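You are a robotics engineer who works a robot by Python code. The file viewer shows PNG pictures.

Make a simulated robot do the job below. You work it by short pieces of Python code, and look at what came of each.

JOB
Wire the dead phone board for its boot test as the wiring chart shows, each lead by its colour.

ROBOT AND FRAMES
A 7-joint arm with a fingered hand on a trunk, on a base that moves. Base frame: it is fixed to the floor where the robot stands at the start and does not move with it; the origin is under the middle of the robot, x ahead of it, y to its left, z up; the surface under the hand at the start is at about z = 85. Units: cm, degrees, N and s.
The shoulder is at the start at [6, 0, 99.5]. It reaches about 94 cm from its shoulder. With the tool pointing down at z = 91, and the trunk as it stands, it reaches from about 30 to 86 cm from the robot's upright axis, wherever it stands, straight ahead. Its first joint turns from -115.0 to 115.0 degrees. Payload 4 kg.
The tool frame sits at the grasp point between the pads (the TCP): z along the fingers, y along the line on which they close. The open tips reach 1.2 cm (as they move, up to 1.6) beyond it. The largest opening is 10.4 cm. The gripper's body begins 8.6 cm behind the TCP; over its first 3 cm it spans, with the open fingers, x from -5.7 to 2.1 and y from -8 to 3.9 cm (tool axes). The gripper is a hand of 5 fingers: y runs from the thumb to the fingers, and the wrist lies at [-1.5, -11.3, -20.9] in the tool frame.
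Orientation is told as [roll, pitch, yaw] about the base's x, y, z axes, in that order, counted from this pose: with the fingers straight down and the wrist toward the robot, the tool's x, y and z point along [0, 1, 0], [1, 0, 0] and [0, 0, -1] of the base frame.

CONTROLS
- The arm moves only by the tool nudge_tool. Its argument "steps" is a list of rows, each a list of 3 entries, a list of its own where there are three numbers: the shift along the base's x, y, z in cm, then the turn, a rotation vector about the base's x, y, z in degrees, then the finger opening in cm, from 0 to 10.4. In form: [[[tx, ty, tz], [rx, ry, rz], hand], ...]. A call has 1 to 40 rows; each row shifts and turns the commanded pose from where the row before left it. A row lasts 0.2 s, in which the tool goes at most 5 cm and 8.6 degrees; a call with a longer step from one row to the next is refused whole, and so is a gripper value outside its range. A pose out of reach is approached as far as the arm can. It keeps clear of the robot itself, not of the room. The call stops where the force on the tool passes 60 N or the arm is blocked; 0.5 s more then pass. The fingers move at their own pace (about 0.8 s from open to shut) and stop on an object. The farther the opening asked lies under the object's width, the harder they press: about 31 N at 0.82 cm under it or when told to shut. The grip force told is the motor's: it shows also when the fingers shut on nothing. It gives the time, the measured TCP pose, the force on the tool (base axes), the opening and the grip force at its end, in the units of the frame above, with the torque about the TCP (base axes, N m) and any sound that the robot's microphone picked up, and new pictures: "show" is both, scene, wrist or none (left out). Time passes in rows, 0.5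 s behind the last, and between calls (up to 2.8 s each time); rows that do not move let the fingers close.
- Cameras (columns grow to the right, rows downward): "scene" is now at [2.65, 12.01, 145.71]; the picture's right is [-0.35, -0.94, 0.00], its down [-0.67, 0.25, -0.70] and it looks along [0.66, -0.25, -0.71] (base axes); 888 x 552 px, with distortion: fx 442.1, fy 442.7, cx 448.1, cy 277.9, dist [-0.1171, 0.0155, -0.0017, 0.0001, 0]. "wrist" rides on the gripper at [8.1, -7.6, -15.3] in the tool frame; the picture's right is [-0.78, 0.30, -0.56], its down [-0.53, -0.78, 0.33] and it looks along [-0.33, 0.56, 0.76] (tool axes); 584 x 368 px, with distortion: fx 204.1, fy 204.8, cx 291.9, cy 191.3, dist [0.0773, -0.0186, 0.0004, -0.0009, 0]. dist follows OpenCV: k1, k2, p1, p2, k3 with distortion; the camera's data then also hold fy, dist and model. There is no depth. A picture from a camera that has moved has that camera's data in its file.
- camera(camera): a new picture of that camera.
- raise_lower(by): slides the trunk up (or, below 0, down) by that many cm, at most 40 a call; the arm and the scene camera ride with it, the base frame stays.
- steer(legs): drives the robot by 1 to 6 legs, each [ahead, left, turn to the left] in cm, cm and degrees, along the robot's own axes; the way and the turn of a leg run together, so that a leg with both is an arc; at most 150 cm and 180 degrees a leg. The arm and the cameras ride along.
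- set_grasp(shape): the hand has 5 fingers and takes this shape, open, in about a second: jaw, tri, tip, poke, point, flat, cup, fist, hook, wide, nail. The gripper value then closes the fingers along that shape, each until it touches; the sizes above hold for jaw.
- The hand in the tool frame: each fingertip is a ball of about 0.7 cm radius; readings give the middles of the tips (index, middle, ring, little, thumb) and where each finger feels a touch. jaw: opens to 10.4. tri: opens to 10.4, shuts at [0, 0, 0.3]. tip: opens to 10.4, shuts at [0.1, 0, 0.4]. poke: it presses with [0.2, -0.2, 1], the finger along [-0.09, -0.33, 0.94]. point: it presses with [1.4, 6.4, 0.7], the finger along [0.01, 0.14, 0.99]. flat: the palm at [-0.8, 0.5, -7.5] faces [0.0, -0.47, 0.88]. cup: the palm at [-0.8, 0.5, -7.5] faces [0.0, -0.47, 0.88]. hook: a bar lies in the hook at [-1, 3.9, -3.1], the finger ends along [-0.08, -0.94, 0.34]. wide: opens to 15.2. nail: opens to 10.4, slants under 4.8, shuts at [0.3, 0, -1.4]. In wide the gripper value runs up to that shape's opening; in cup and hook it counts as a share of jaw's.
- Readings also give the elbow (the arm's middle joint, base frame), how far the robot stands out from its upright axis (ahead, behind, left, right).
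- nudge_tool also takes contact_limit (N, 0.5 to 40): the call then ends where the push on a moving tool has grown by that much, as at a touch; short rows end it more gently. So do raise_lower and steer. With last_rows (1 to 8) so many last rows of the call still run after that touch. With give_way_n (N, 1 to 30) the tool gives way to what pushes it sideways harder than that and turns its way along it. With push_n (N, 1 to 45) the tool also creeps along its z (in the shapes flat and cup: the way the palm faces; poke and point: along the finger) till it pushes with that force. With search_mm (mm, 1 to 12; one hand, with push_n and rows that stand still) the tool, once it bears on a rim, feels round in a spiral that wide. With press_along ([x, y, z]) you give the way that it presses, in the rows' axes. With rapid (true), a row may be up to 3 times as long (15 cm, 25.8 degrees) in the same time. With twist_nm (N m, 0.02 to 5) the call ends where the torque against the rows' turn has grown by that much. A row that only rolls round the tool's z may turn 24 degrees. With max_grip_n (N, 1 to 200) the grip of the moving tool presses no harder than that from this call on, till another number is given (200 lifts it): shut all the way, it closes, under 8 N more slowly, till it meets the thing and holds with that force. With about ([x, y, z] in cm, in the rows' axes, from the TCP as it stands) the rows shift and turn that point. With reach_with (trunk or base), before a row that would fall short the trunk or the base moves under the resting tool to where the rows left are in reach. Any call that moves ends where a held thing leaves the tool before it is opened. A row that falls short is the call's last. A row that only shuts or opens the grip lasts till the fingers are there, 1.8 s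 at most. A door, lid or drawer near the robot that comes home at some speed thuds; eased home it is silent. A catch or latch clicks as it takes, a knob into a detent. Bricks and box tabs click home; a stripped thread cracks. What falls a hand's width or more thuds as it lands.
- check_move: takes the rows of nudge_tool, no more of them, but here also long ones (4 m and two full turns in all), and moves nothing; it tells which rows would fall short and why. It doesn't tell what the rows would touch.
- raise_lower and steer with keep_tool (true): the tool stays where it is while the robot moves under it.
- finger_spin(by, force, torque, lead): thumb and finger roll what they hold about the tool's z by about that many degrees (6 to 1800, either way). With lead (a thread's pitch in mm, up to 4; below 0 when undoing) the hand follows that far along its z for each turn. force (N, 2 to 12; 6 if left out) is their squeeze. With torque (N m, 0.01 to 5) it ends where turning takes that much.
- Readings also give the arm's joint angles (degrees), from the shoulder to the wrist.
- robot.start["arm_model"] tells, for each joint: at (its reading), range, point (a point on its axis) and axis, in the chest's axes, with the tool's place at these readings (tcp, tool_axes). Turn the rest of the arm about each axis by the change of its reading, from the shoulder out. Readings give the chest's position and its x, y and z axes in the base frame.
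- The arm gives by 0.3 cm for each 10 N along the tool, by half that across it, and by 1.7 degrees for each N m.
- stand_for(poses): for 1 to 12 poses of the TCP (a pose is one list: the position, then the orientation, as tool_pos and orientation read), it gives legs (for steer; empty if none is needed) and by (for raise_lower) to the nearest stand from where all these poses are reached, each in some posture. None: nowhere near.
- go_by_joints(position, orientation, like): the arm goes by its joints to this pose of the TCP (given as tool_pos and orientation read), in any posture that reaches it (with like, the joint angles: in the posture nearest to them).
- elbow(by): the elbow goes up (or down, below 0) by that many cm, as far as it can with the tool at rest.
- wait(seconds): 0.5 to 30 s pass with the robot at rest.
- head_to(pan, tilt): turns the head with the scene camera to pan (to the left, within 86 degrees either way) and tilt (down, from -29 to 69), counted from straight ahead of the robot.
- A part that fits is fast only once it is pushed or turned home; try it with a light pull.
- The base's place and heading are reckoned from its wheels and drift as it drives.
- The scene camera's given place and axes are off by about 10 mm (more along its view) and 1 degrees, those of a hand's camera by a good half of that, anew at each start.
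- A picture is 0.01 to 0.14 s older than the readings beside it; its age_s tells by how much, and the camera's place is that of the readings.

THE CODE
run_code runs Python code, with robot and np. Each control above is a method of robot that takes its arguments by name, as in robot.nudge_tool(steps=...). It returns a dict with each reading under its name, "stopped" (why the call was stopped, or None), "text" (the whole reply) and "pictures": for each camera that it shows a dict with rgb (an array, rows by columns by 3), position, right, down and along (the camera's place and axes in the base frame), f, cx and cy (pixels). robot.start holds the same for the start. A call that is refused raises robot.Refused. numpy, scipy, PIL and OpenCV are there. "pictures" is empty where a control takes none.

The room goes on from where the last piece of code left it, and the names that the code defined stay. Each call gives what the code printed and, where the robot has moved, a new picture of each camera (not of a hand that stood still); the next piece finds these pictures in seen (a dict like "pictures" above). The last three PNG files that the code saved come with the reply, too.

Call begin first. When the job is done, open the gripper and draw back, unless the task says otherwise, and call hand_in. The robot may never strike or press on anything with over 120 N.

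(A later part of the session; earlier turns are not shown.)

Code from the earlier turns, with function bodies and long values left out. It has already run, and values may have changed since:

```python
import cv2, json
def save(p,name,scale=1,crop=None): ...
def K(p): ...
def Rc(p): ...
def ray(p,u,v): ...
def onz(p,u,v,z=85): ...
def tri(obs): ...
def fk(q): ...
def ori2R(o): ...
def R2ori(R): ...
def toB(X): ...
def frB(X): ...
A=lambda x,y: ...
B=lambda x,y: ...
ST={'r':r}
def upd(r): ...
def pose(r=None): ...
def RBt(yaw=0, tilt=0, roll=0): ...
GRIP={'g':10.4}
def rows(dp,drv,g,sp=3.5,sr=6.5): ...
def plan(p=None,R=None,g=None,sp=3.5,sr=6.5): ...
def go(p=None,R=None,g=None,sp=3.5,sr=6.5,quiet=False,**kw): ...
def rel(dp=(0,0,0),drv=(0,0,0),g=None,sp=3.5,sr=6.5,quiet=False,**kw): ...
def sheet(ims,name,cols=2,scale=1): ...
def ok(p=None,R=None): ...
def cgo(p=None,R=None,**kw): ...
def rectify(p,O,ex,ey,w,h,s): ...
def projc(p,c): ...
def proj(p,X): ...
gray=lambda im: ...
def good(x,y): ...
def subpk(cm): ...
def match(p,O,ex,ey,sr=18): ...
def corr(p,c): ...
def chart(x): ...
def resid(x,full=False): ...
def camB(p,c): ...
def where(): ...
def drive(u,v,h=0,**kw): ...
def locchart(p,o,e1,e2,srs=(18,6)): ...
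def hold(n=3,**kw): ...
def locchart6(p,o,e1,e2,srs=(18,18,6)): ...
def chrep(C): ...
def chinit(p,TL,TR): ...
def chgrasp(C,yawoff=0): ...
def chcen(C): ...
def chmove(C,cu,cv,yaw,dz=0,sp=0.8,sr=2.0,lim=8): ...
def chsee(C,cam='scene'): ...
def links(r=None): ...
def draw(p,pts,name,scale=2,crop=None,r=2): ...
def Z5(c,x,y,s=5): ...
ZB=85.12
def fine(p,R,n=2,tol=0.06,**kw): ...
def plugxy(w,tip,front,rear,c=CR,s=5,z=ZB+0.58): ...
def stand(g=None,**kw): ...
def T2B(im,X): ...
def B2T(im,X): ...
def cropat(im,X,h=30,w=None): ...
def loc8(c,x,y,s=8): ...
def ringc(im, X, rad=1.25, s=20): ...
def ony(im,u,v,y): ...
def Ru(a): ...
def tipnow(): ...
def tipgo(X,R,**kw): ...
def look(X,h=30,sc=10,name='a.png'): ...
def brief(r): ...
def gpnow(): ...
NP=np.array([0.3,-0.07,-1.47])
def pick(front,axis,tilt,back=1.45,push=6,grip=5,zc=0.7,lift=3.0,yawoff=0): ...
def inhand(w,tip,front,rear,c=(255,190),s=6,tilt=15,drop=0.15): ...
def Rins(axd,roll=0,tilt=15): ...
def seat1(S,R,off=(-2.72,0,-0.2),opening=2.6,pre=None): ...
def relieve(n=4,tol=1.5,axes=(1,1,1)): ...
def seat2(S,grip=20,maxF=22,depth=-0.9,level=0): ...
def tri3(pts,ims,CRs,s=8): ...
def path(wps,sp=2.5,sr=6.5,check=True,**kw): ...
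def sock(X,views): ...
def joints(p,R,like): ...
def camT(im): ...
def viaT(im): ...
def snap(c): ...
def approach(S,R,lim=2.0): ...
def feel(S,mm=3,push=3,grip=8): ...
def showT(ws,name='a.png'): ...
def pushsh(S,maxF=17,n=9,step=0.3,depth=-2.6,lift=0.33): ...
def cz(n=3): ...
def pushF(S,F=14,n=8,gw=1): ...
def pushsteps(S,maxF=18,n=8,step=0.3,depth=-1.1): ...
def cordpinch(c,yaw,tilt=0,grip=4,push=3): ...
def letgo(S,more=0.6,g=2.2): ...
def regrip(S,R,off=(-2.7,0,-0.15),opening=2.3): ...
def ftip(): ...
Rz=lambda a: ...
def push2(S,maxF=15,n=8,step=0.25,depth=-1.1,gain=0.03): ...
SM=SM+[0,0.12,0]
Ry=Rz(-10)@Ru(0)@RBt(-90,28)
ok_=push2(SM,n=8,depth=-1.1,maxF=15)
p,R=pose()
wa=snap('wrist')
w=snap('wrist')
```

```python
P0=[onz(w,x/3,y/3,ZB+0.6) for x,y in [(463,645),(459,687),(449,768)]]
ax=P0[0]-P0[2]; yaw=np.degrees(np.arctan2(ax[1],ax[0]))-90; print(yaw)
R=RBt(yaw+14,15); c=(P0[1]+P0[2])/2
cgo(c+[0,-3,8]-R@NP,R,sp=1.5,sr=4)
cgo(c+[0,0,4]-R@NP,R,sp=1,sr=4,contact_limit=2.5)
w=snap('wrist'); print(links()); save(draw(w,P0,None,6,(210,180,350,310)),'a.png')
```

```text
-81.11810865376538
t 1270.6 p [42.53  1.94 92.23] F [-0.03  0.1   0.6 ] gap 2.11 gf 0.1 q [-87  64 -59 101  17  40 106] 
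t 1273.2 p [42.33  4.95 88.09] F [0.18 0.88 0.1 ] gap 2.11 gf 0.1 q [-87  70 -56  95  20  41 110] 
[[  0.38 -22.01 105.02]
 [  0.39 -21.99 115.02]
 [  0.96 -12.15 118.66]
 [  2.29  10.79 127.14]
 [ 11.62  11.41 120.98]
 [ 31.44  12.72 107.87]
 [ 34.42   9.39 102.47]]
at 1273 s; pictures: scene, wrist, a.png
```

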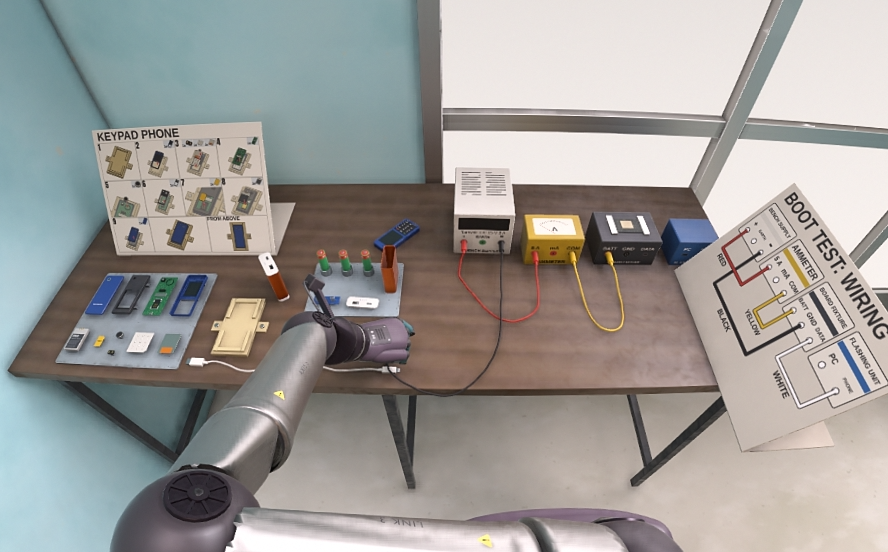

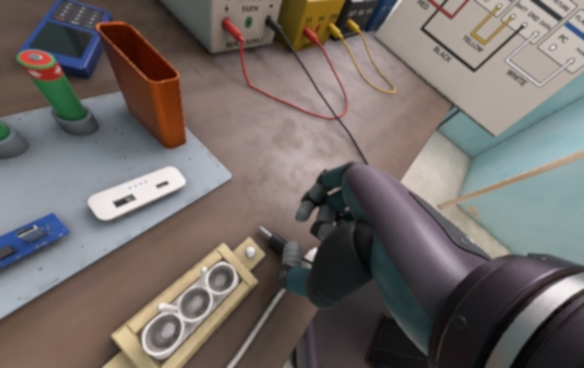

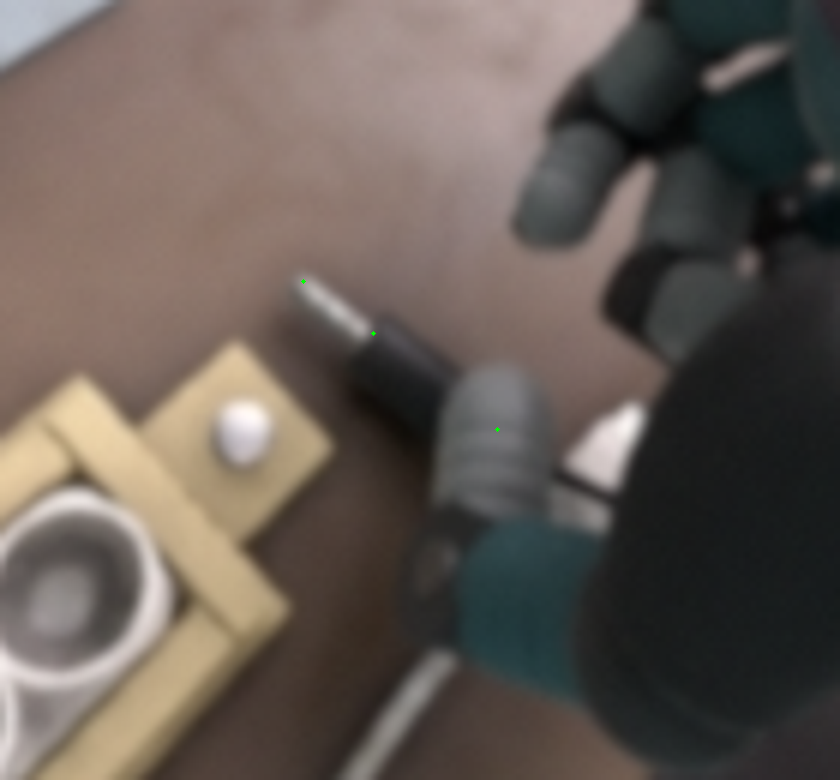

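```python
P=[onz(w,*Z5((210,180),*a,6),ZB+0.6) for a in [(300,280),(370,340)]]; print(P)
W=pick(P[1],ax,tilt=15,push=5,yawoff=12)
```

```text
[array([45.13,  5.53, 85.72]), array([43.56,  5.38, 85.72])]
t 1275.8 p [42.18  5.15 84.49] F [ 0.38  0.52 -0.2 ] gap 2.11 gf 0.1 q [-85  74 -54  93  22  41 113] 
t 1278.4 p [42.1   5.26 84.32] F [-0.69  0.06  4.37] gap 1.93 gf 0.1 q [-85  74 -54  93  22  41 114]  touch: [[-0.18, 1.38, -0.67], -, -, -, [-0.05, -1.73, -0.71]]
pinch pt err [-0.13  0.12 -0.  ]
t 1280.4 p [42.22  5.09 84.09] F [-0.14 -0.33  4.66] gap 0.87 gf 4.7 q [-85  74 -54  92  22  41 114]  touch: [[0.19, 0.75, -1.06], -, -, -, [0.2, -0.81, -1.37]]
t 1281.9 p [42.19  5.04 86.76] F [ 0.32 -0.02 -1.  ] gap 0.8 gf 3.5 q [-86  71 -56  94  20  43 112]  touch: [[0.36, 0.5, -1.33], -, -, -, [0.27, -0.7, -1.48]]
[0.43, 1.01, -1.41] [0.31, -1.23, -1.54]
at 1282 s; pictures: scene, wrist, a.png
```

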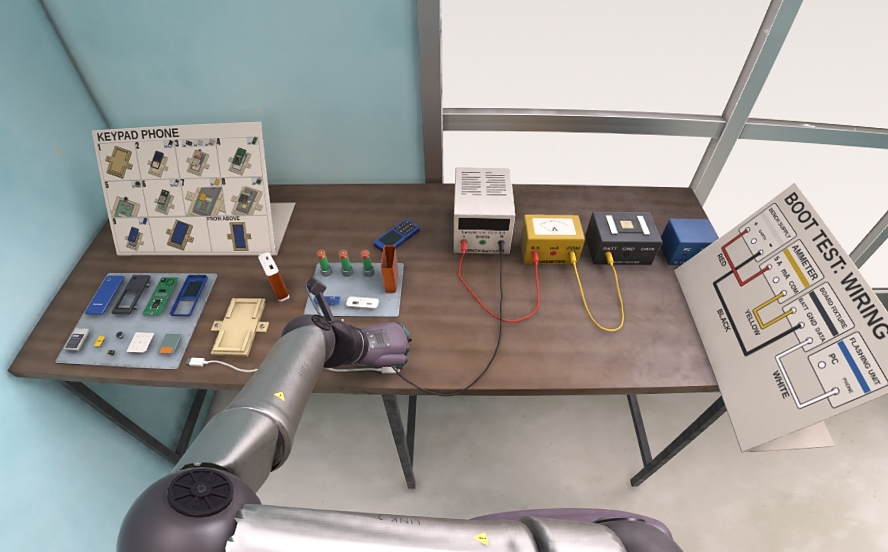

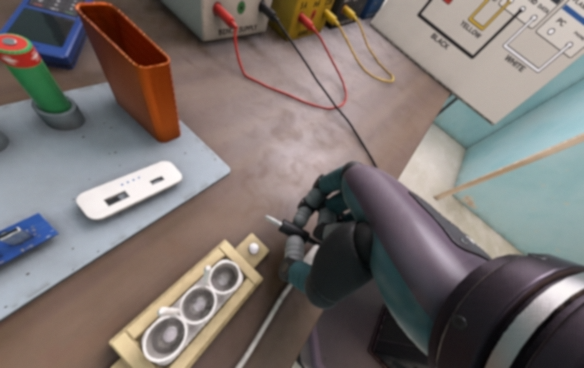

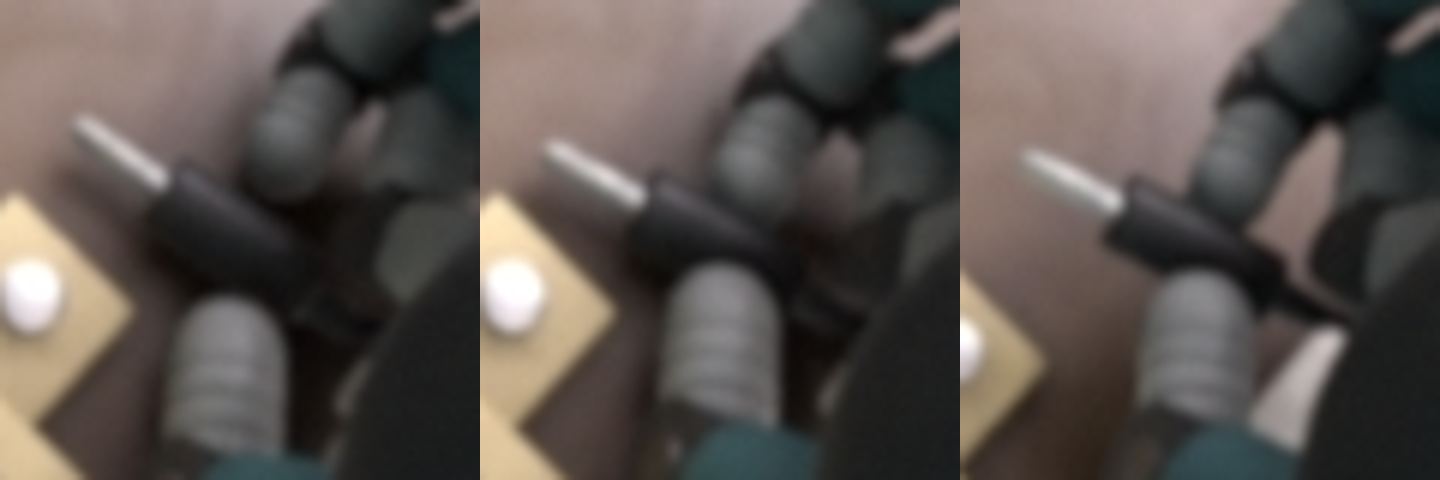

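```python
p,R=pose(); SS=[]
for q,yw in [((39,-4,95),-70),((33,-17,99),-70),((38,-31,97),-75)]:
    r=cgo(np.array(q,float),RBt(yw,15),sp=1.2,sr=2); SS.append(snap('scene'))
    if r['stopped'] or r['finger_gap']<0.4: break
sheet([draw(i,[],None,1.7,(330,170,690,470)) for i in SS],'a.png',3); print(links())
```

```text
t 1284.4 p [39.02 -3.83 95.29] F [ 0.32 -0.43 -0.1 ] gap 0.8 gf 3.4 q [-92  57 -64 113  15  37 104]  touch: [[0.37, 0.48, -1.31], -, -, -, [0.15, -0.7, -1.39]]
t 1287.6 p [ 33.01 -17.09  98.94] F [0.1  0.03 0.4 ] gap 0.8 gf 3.4 q [-97  43 -78 136   9  24  94]  touch: [[0.37, 0.58, -1.36], -, -, -, [0.12, -0.71, -1.41]]
t 1290.7 p [ 38.04 -30.99  97.23] F [ 0.23 -0.46  0.  ] gap 0.8 gf 3.0 q [-57  39 -65 133   5   6  80]  touch: [[0.47, 0.5, -1.31], -, -, -, [0.29, -0.76, -1.49]]
[[  0.43 -22.06 105.03]
 [  0.43 -22.05 115.03]
 [  3.99 -16.52 123.23]
 [ 12.3   -3.63 142.33]
 [ 17.43  -9.4  134.22]
 [ 28.33 -21.66 116.98]
 [ 30.83 -25.37 111.59]]
at 1291 s; pictures: scene, wrist, a.png
```

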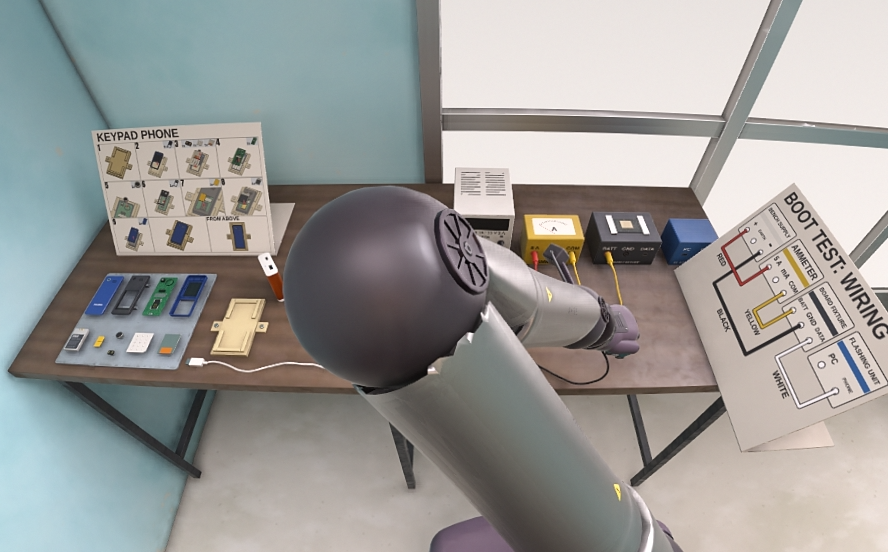

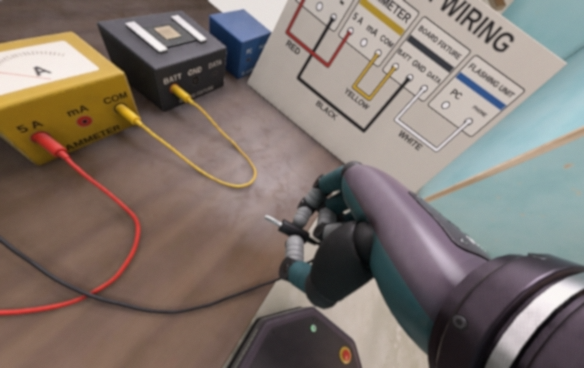

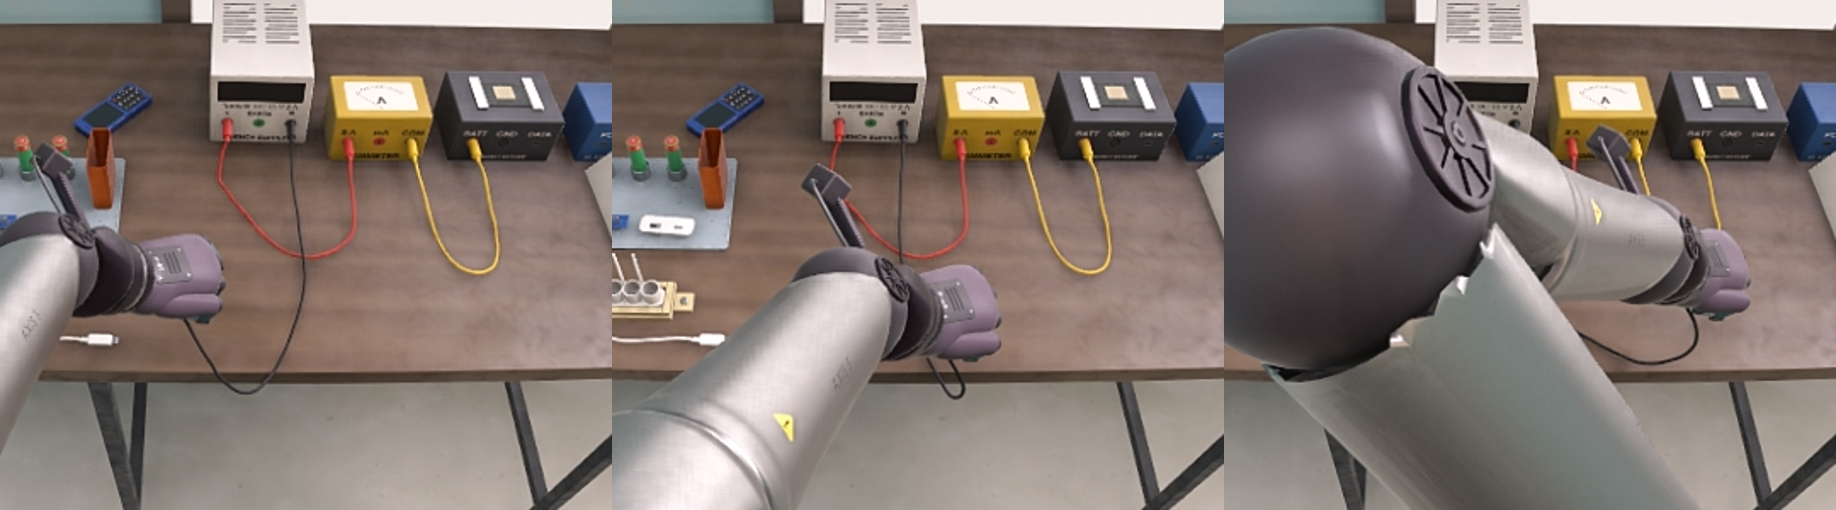

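```python
r=cgo(np.array((50,-40,94.)),RBt(-75,15),sp=1.2,sr=2); v1=snap('wrist')
drive(6,-34,0,keep_tool=True); print(pose()[0],links(),ST['r']['finger_gap'])
cgo(np.array((52,-45,91.)),RBt(-70,15),sp=1,sr=2); v1=snap('wrist')
cgo(np.array((55,-46,88.5)),RBt(-75,18),sp=1,sr=2); v2=snap('wrist')
cgo(np.array((57,-42,91.)),RBt(-85,15),sp=1,sr=2); v3=snap('wrist')
G0=np.array([65.6,-46.4,88.76])
sheet([draw(i,[G0],None,6,cropat(i,G0,45)) for i in (v1,v2,v3)],'a.png',3)
save(draw(v3,[],None,6,(255,190,335,270)),'b.png')
```

```text
t 1294.5 p [ 49.92 -39.93  93.82] F [ 0.12 -0.07 -0.2 ] gap 0.8 gf 3.2 q [-23  47 -44 109   4   6  72]  touch: [[0.4, 0.45, -1.38], -, -, -, [0.16, -0.71, -1.41]]
base (array([  5.97, -33.59]), 0.3000000000000007) None
[ 49.67 -39.9   93.89] [[ 11.96 -33.57 105.12]
 [ 11.97 -33.56 115.12]
 [ 15.98 -27.32 122.56]
 [ 25.34 -12.75 139.89]
 [ 30.03 -18.55 131.53]
 [ 40.   -30.86 113.78]
 [ 42.47 -34.56 108.37]] 0.8
t 1300.1 p [ 51.96 -45.02  90.92] F [-0.42  0.41  0.4 ] gap 0.8 gf 3.2 q [-35  45 -46 129   5  -8  75]  touch: [[0.52, 0.5, -1.26], -, -, -, [0.18, -0.72, -1.42]]
t 1302.4 p [ 55.04 -46.21  88.67] F [-0.39 -0.1  -0.1 ] gap 0.8 gf 2.8 q [-32  52 -44 123  10  -9  79]  touch: [[0.39, 0.53, -1.34], -, -, -, [0.25, -0.66, -1.39]]
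t 1304.0 p [ 56.99 -41.94  90.92] F [-0.15  0.17  0.1 ] gap 0.8 gf 2.8 q [-47  57 -55 115  18  15  86]  touch: [[0.39, 0.44, -1.23], -, -, -, [0.19, -0.76, -1.39]]
at 1304 s; pictures: scene, wrist, a.png, b.png
```

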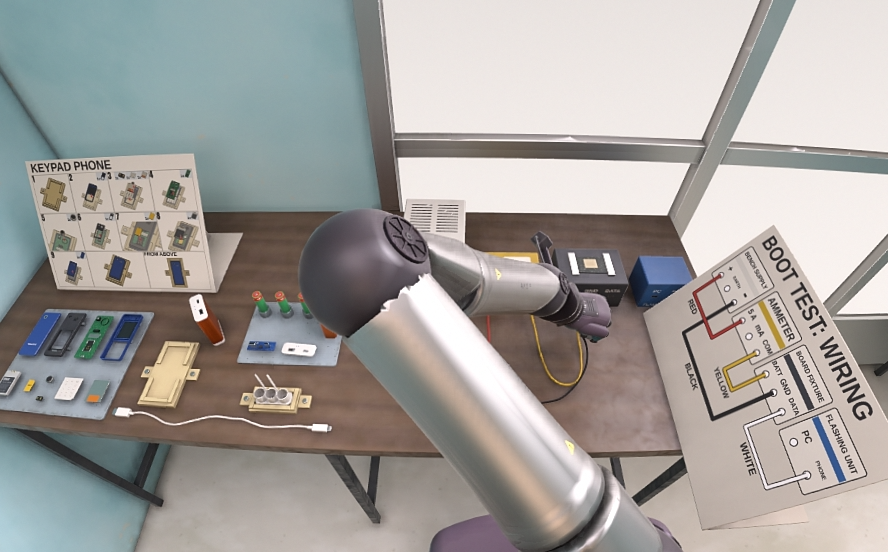

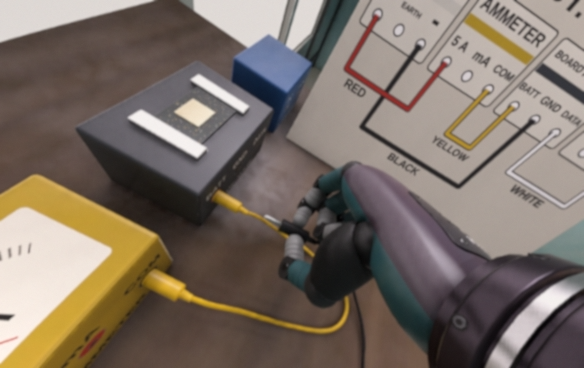

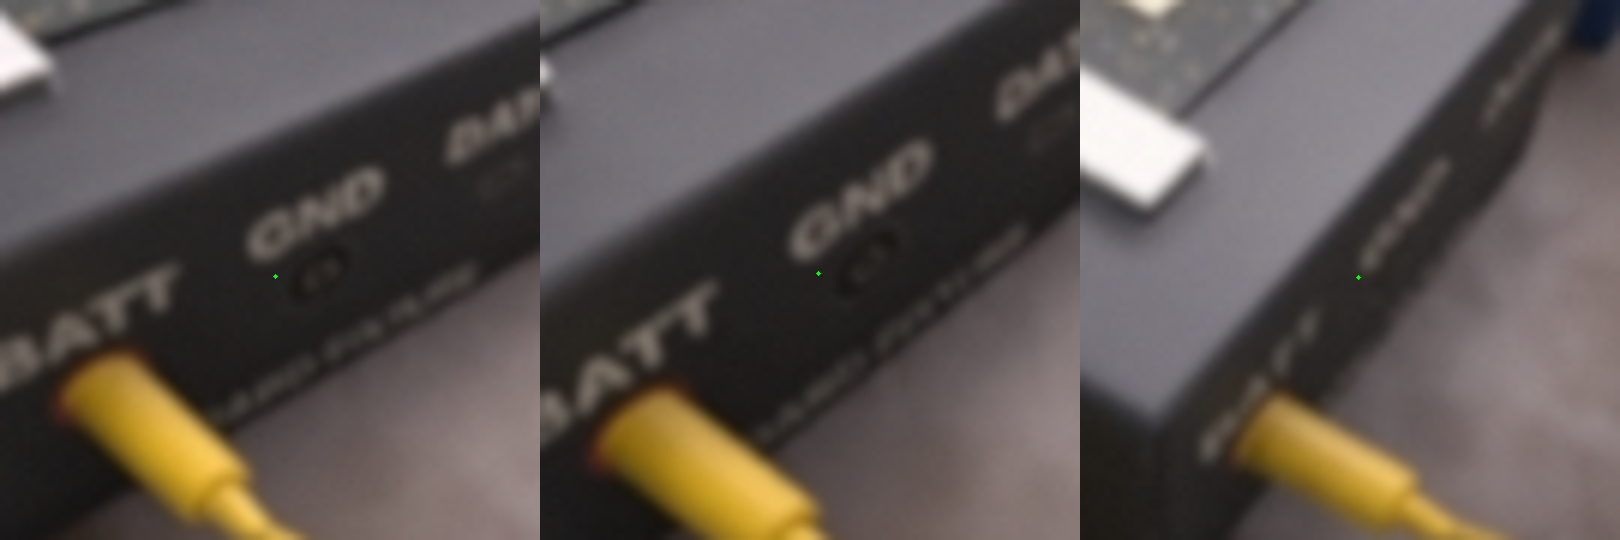

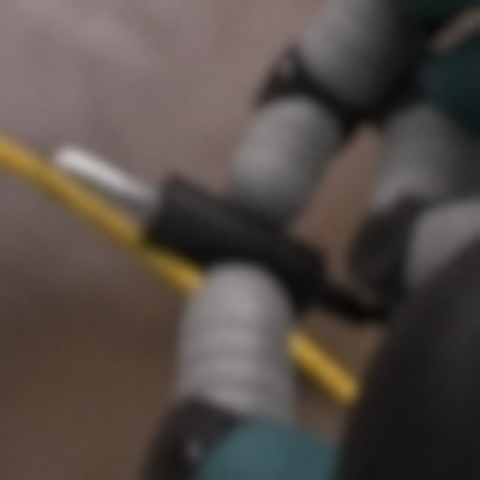

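```python
cgo(np.array((54,-49,89.)),RBt(-40,20),sp=1,sr=2.5); v4=snap('wrist')
cgo(np.array((50,-42,89.)),RBt(-45,20),sp=1,sr=2.5); v5=snap('wrist')
def enh(im,X,h,w_,sc,pts=(),gain=None):
    c=cropat(im,X,h,w_); a=np.asarray(im['rgb']).astype(float)[c[1]:c[3],c[0]:c[2]]
    g=gain or 3
    a=np.clip((a-np.percentile(a,1))*g,0,255).astype(np.uint8)
    a=cv2.resize(a,None,fx=sc,fy=sc,interpolation=cv2.INTER_CUBIC)
    for P in pts:
        u,v=proj(im,P)[0]; cv2.circle(a,(int(round((u+.5-c[0])*sc-.5)),int(round((v+.5-c[1])*sc-.5))),2,(0,255,0),-1)
    return a,c
G0=np.array([65.2,-47.2,88.76])
E=[enh(i,G0+[0,-2,0],30,45,8,gain=4) for i in (v1,v2,v4,v5)]
sheet([e[0] for e in E],'a.png',2); print([e[1] for e in E])
```

```text
t 1308.3 p [ 53.98 -49.1   89.03] F [-0.41 -0.42 -0.4 ] gap 0.8 gf 3.4 q [  5  43 -26 125 -35 -34  66]  touch: [[0.41, 0.46, -1.33], -, -, -, [0.28, -0.7, -1.45]]
t 1311.2 p [ 50.09 -41.76  89.06] F [-0.01  0.41 -0.5 ] gap 0.8 gf 3.2 q [-13  42 -29 137 -11 -36  61]  touch: [[0.3, 0.44, -1.32], -, -, -, [0.36, -0.62, -1.45]]
[(175, 108, 265, 168), (181, 124, 271, 184), (210, 116, 300, 176), (241, 86, 331, 146)]
at 1311 s; pictures: scene, wrist, a.png
```

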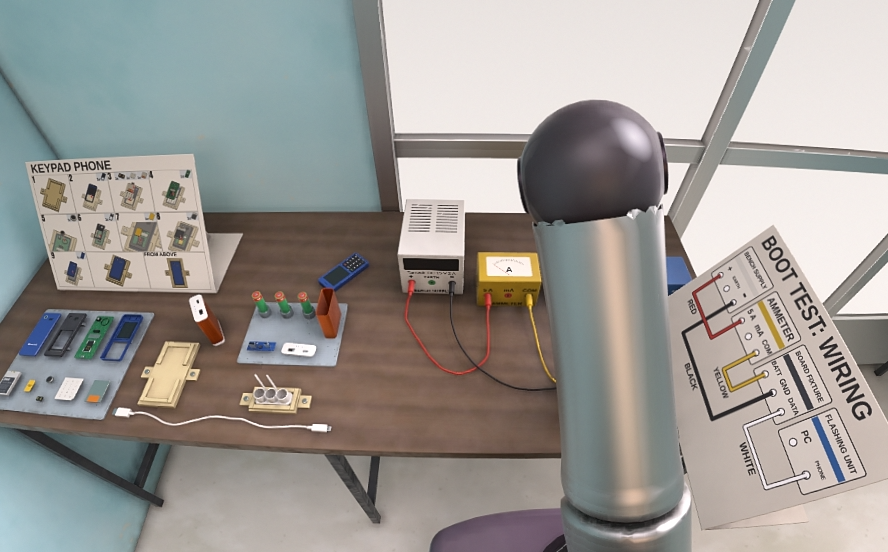

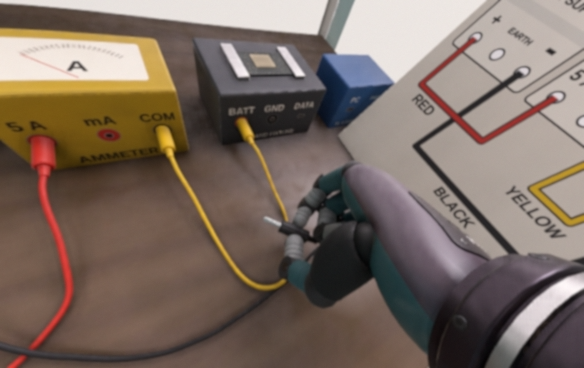

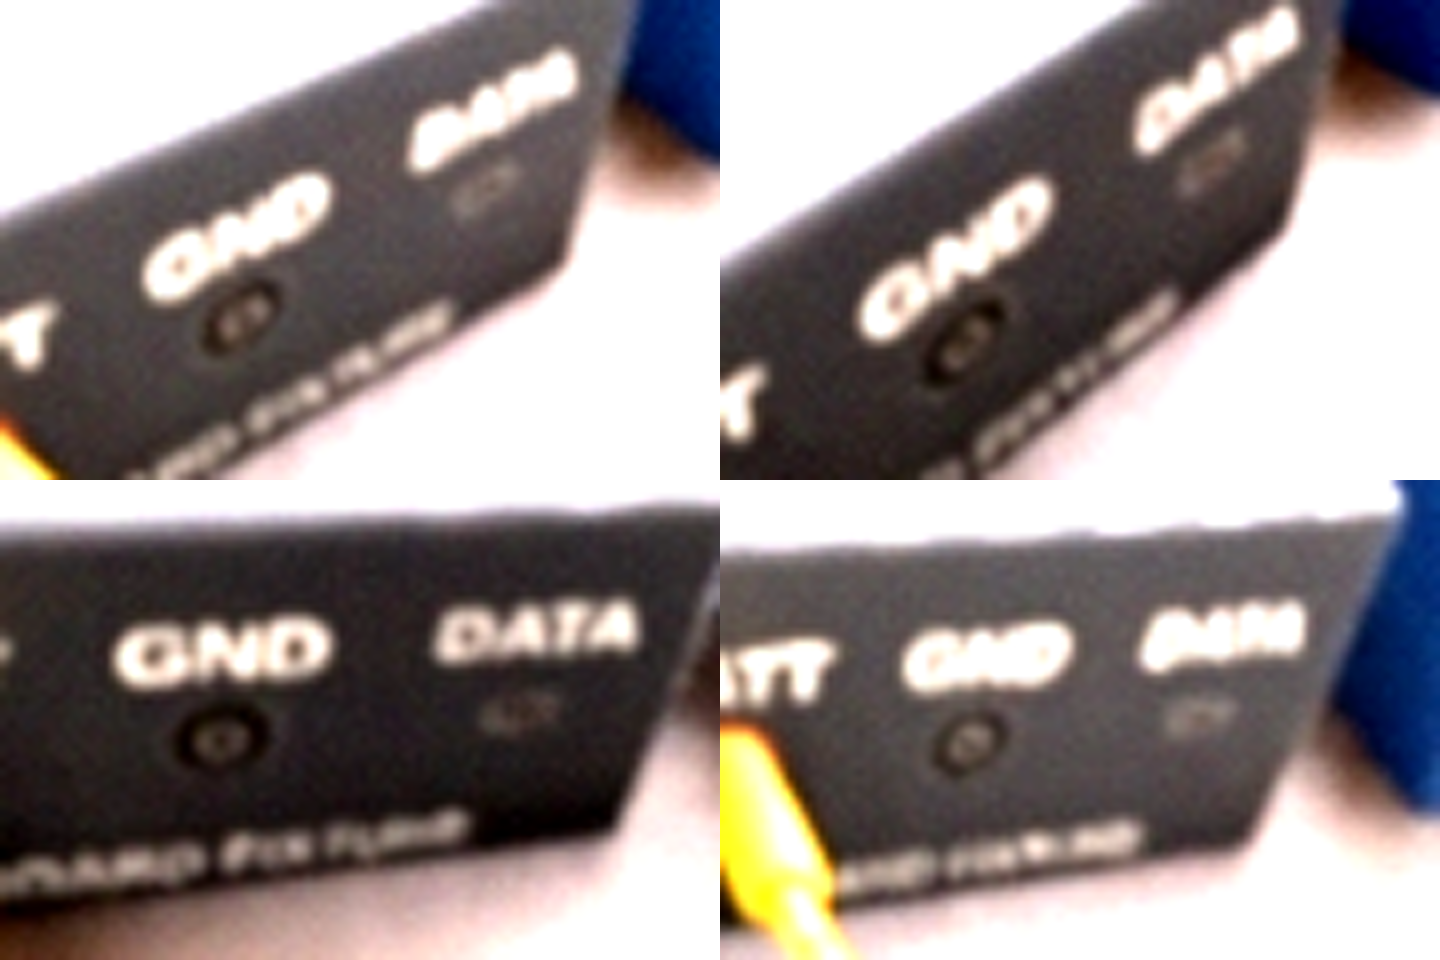

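```python
V=[v1,v2,v4,v5]
def T4(pts,V=V,E=E,sc=8):
    return tri([(im,e[1][0]+(x+.5)/sc-.5,e[1][1]+(y+.5)/sc-.5) for im,e,(x,y) in zip(V,E,pts)])
SG,e=T4([(242,318),(965-720,343),(222,738-480),(971-720,741-480)]); print(SG,e)
SD,e=T4([(485,191),(1212-720,165),(520,713-480),(1203-720,716-480)]); print(SD,e)
for im,e_,pt in zip(V,E,[(242,318),(965-720,343),(222,738-480),(971-720,741-480)]):
    print(onz(im,e_[1][0]+(pt[0]+.5)/8-.5,e_[1][1]+(pt[1]+.5)/8-.5,88.76))
cgo(np.array((56,-46,90.)),RBt(-85,15),sp=1,sr=2.5); w=snap('wrist'); print(links())
save(draw(w,[],None,6,(255,190,335,270)),'b.png')
```

```text
[ 65.26 -47.08  88.75] [0.5, 0.3, 0.8, 0.2]
[ 65.1  -51.53  88.78] [0.6, 0.3, 0.7, 0.3]
[ 65.21 -47.02  88.76]
[ 65.22 -47.06  88.76]
[ 65.34 -47.14  88.76]
[ 65.26 -47.05  88.76]
t 1314.9 p [ 55.92 -45.95  90.01] F [ 0.04 -0.92 -0.6 ] gap 0.8 gf 3.0 q [-40  57 -53 117  28   9  72]  touch: [[0.39, 0.55, -1.35], -, -, -, [0.32, -0.64, -1.44]]
[[ 12.03 -33.47 105.22]
 [ 12.04 -33.46 115.22]
 [ 18.71 -27.72 120.96]
 [ 34.28 -14.35 134.35]
 [ 38.68 -21.07 126.54]
 [ 48.03 -35.34 109.95]
 [ 49.86 -39.4  104.54]]
at 1315 s; pictures: scene, wrist, b.png
```

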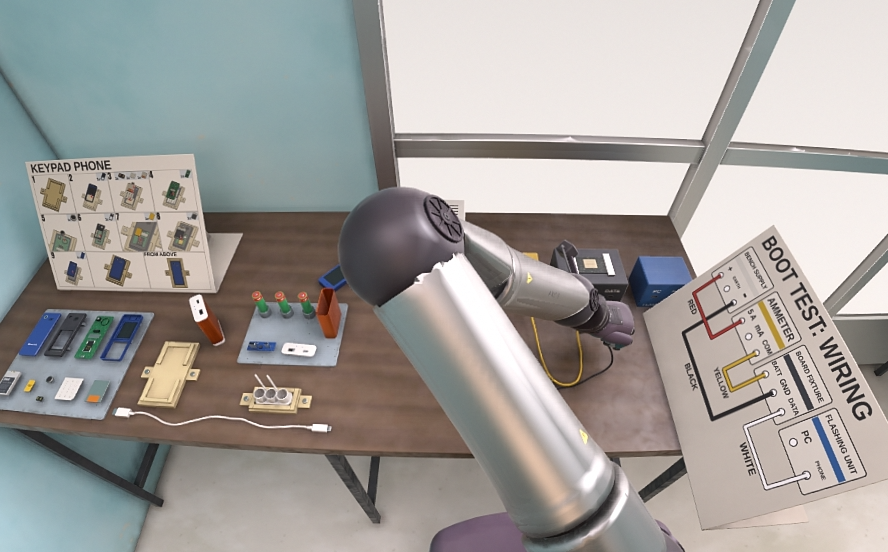

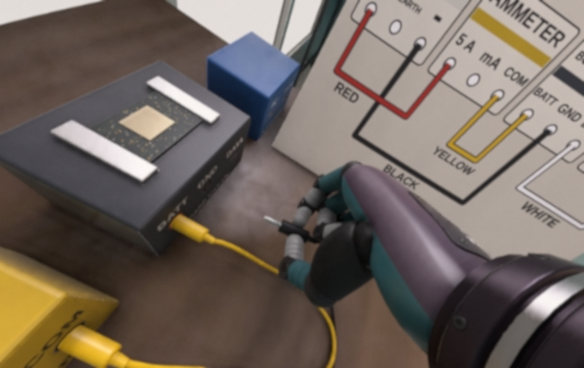

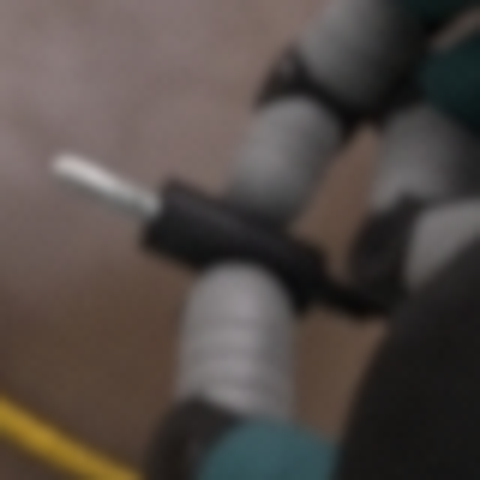

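```python
o=inhand(w,(52,161),(156,210),(318,280),tilt=15,drop=0.1)
TIP=o[0]; AXD=(o[0]-o[2])/np.linalg.norm(o[0]-o[2]); print(AXD)
Ri=Rins(AXD,12)
tipgo(SG+[-5,0,0.5],Ri,sp=0.8,sr=2,contact_limit=2.5)
tipgo(SG+[-2.5,0,0],Ri,sp=0.5,sr=2,contact_limit=2.5)
w=snap('wrist'); 
save(draw(w,[SG,tipnow()],None,7,(215,170,335,290)),'a.png'); print(tipnow()-SG)
```

```text
level-plane [array([ 3.42, -0.01, -0.53]), array([ 1.8 , -0.04, -0.96]), array([-0.77,  0.01, -1.65])] 1.6744458825985633 2.6625185296684317
y-plane [array([ 3.48, -0.1 , -0.71]), array([ 1.86, -0.1 , -1.08]), array([-0.63, -0.1 , -1.86])]
[ 0.97 -0.01  0.26]
t 1317.5 p [ 57.08 -46.88  87.93] F [ 0.09  0.44 -0.1 ] gap 0.71 gf 3.0 q [-24  51 -42 112  30  12  67]  touch: [[0.46, 0.37, -1.31], -, -, -, [0.26, -0.72, -1.24]]
t 1319.3 p [ 59.71 -47.03  87.17] F [ 0.33  0.71 -0.2 ] gap 0.69 gf 2.8 q [-24  55 -42 107  30  15  69]  touch: [[0.37, 0.59, -1.35], -, -, -, [0.28, -0.71, -1.38]]
[-2.39 -0.26 -0.2 ]
at 1319 s; pictures: scene, wrist, a.png
```

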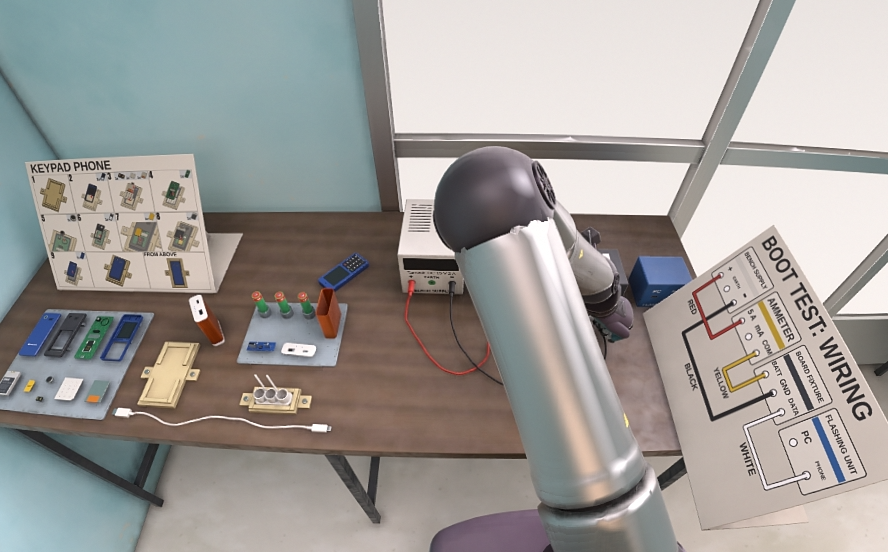

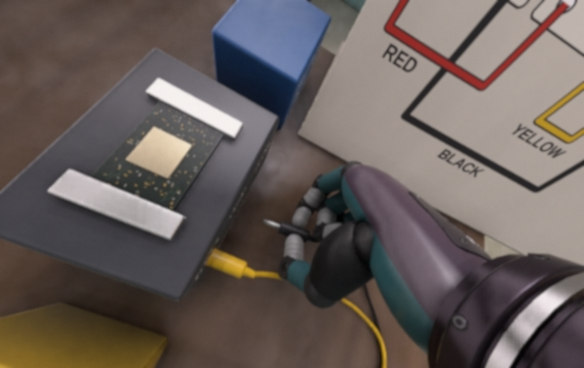

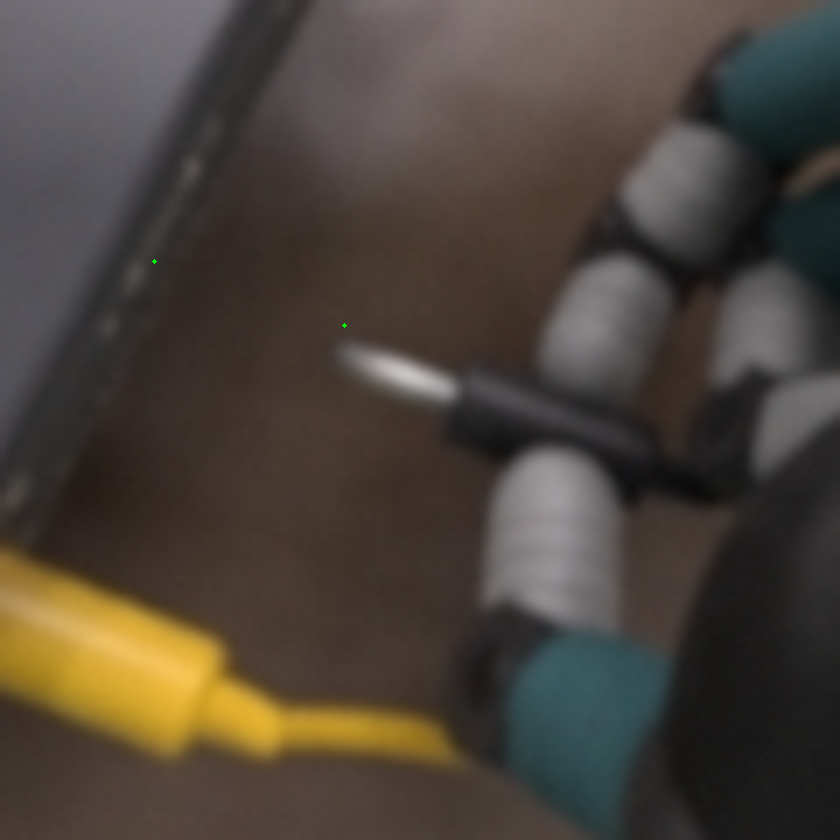

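```python
o=inhand(w,(337,352),(457,392),(645,462),c=(215,170),s=7,tilt=15,drop=0.18)
TIP=o[0]; AXD=(o[0]-o[2])/np.linalg.norm(o[0]-o[2]); print(AXD)
Ri=Rins(AXD,12)
tipgo(SG+[-1.8,0,0],Ri,sp=0.4,sr=2,contact_limit=2.5)
w0=snap('wrist')
w=approach(SG,Ri)
sheet([draw(i,[SG,X],None,7,(225,180,335,290)) for i,X in((w0,SG),(w,tipnow()))],'a.png',2)
```

```text
level-plane [array([ 3.32, -0.29, -0.47]), array([ 1.8 , -0.12, -0.88]), array([-0.72,  0.07, -1.56])] 1.5856626332077135 2.6177107856791393
y-plane [array([ 3.18, -0.1 , -0.08]), array([ 1.78, -0.1 , -0.85]), array([-0.51, -0.1 , -1.88])]
[ 0.96 -0.09  0.26]
t 1320.3 p [ 60.19 -46.49  87.58] F [ 0.22 -0.04  0.2 ] gap 0.69 gf 3.1 q [-27  57 -46 104  31  21  74]  touch: [[0.44, 0.51, -1.23], -, -, -, [0.3, -0.7, -1.44]]
pre [-0.73 -0.14 -0.07]
t 1324.1 p [ 62.11 -47.09  87.47] F [0.5  0.45 0.1 ] gap 0.7 gf 2.7 q [-26  59 -46 100  31  24  74] stopped in row 10: the force on the tool changed by as much as was asked touch: [[0.12, 0.39, -1.11], -, -, -, [0.15, -0.69, -1.24]]
tip [-0.04 -0.24  0.01]
at 1324 s; pictures: scene, wrist, a.png
```

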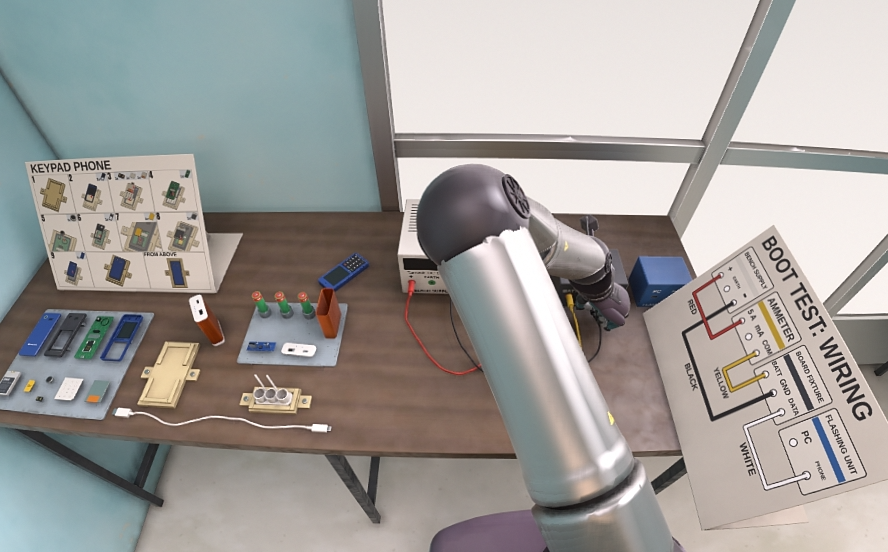

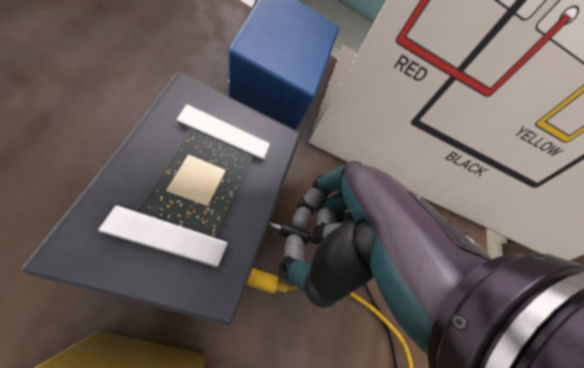

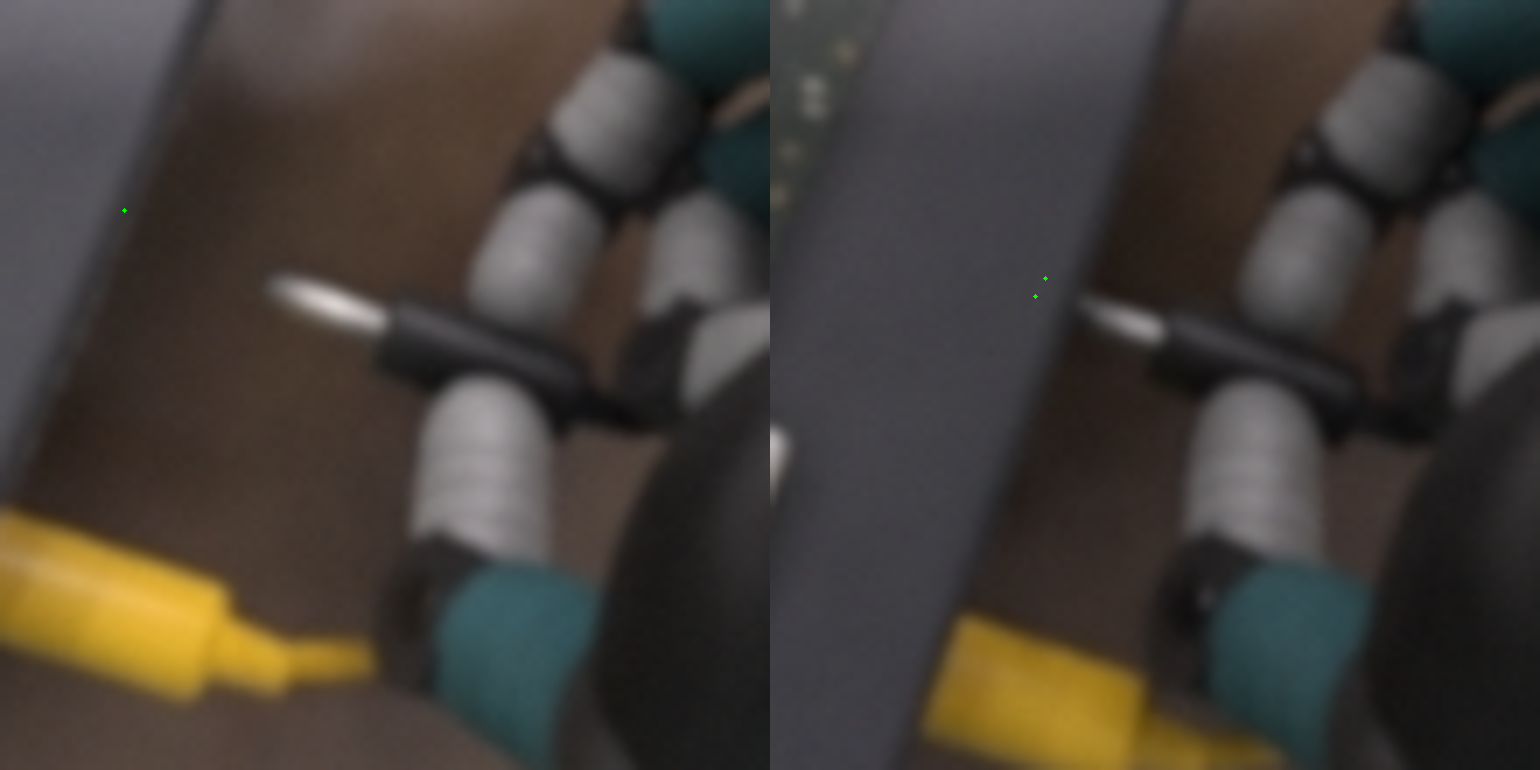

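```python
rel([-0.1,0.15,0],quiet=True)
w=feel(SG,mm=3,push=3,grip=7)
print(ST['r']['text'].split('\n')[-4:])
save(draw(w,[SG,tipnow()],None,7,(225,180,335,290)),'a.png')
```

```text
t 1330.0 p [ 64.08 -46.71  87.29] F [-0.96  0.03  0.02] gap 0.02 gf 4.3 q [-26  61 -47  96  31  26  76] stopped in row 6: the held thing left the tool the tool went since the first touch: [1.56, -0.4, -0.17]
tip [ 1.93  0.15 -0.18]
['chest position: [-2.79, -33.88, 115.28]', 'chest axes: [[0.9671, -0.2545, -0.0018], [0.2545, 0.9671, -0.0008], [0.002, 0.0003, 1.0]]', 'head pan, tilt: [-0.1, 50.0]', 'stopped in row 6: the held thing left the tool; the commanded pose is now the measured one']
at 1330 s; pictures: scene, wrist, a.png
```

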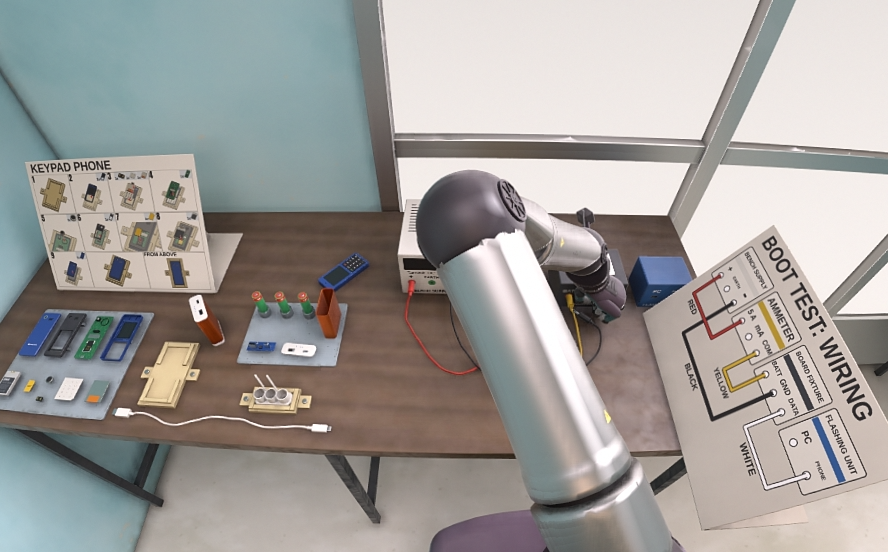

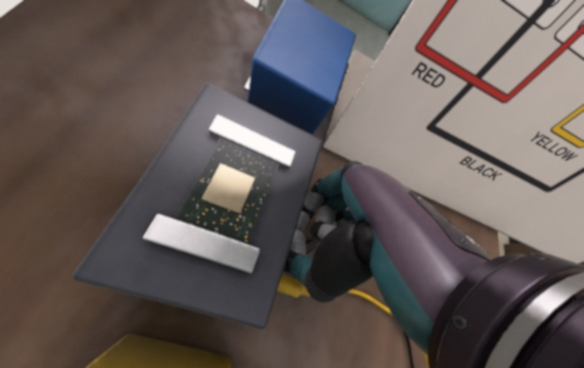

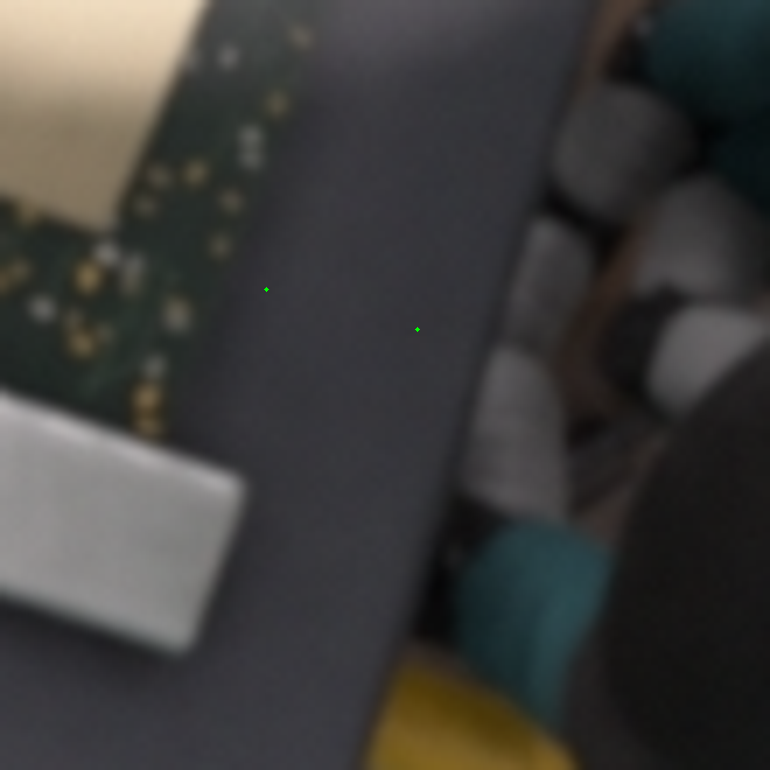

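```python
rel([-3,0,3],sp=0.8,contact_limit=3,quiet=True); rel(g=2.1,quiet=True)
cgo(np.array((54,-49,93.)),RBt(-70,15),sp=1,sr=2.5)
w=snap('wrist'); save(w,'a.png',3)
```

```text
t 1336.0 p [ 54.03 -48.89  93.23] F [0.03 1.04 0.1 ] gap 2.05 gf 0.1 q [-24  40 -43 125  17  -6  54]
at 1336 s; pictures: scene, wrist, a.png
```

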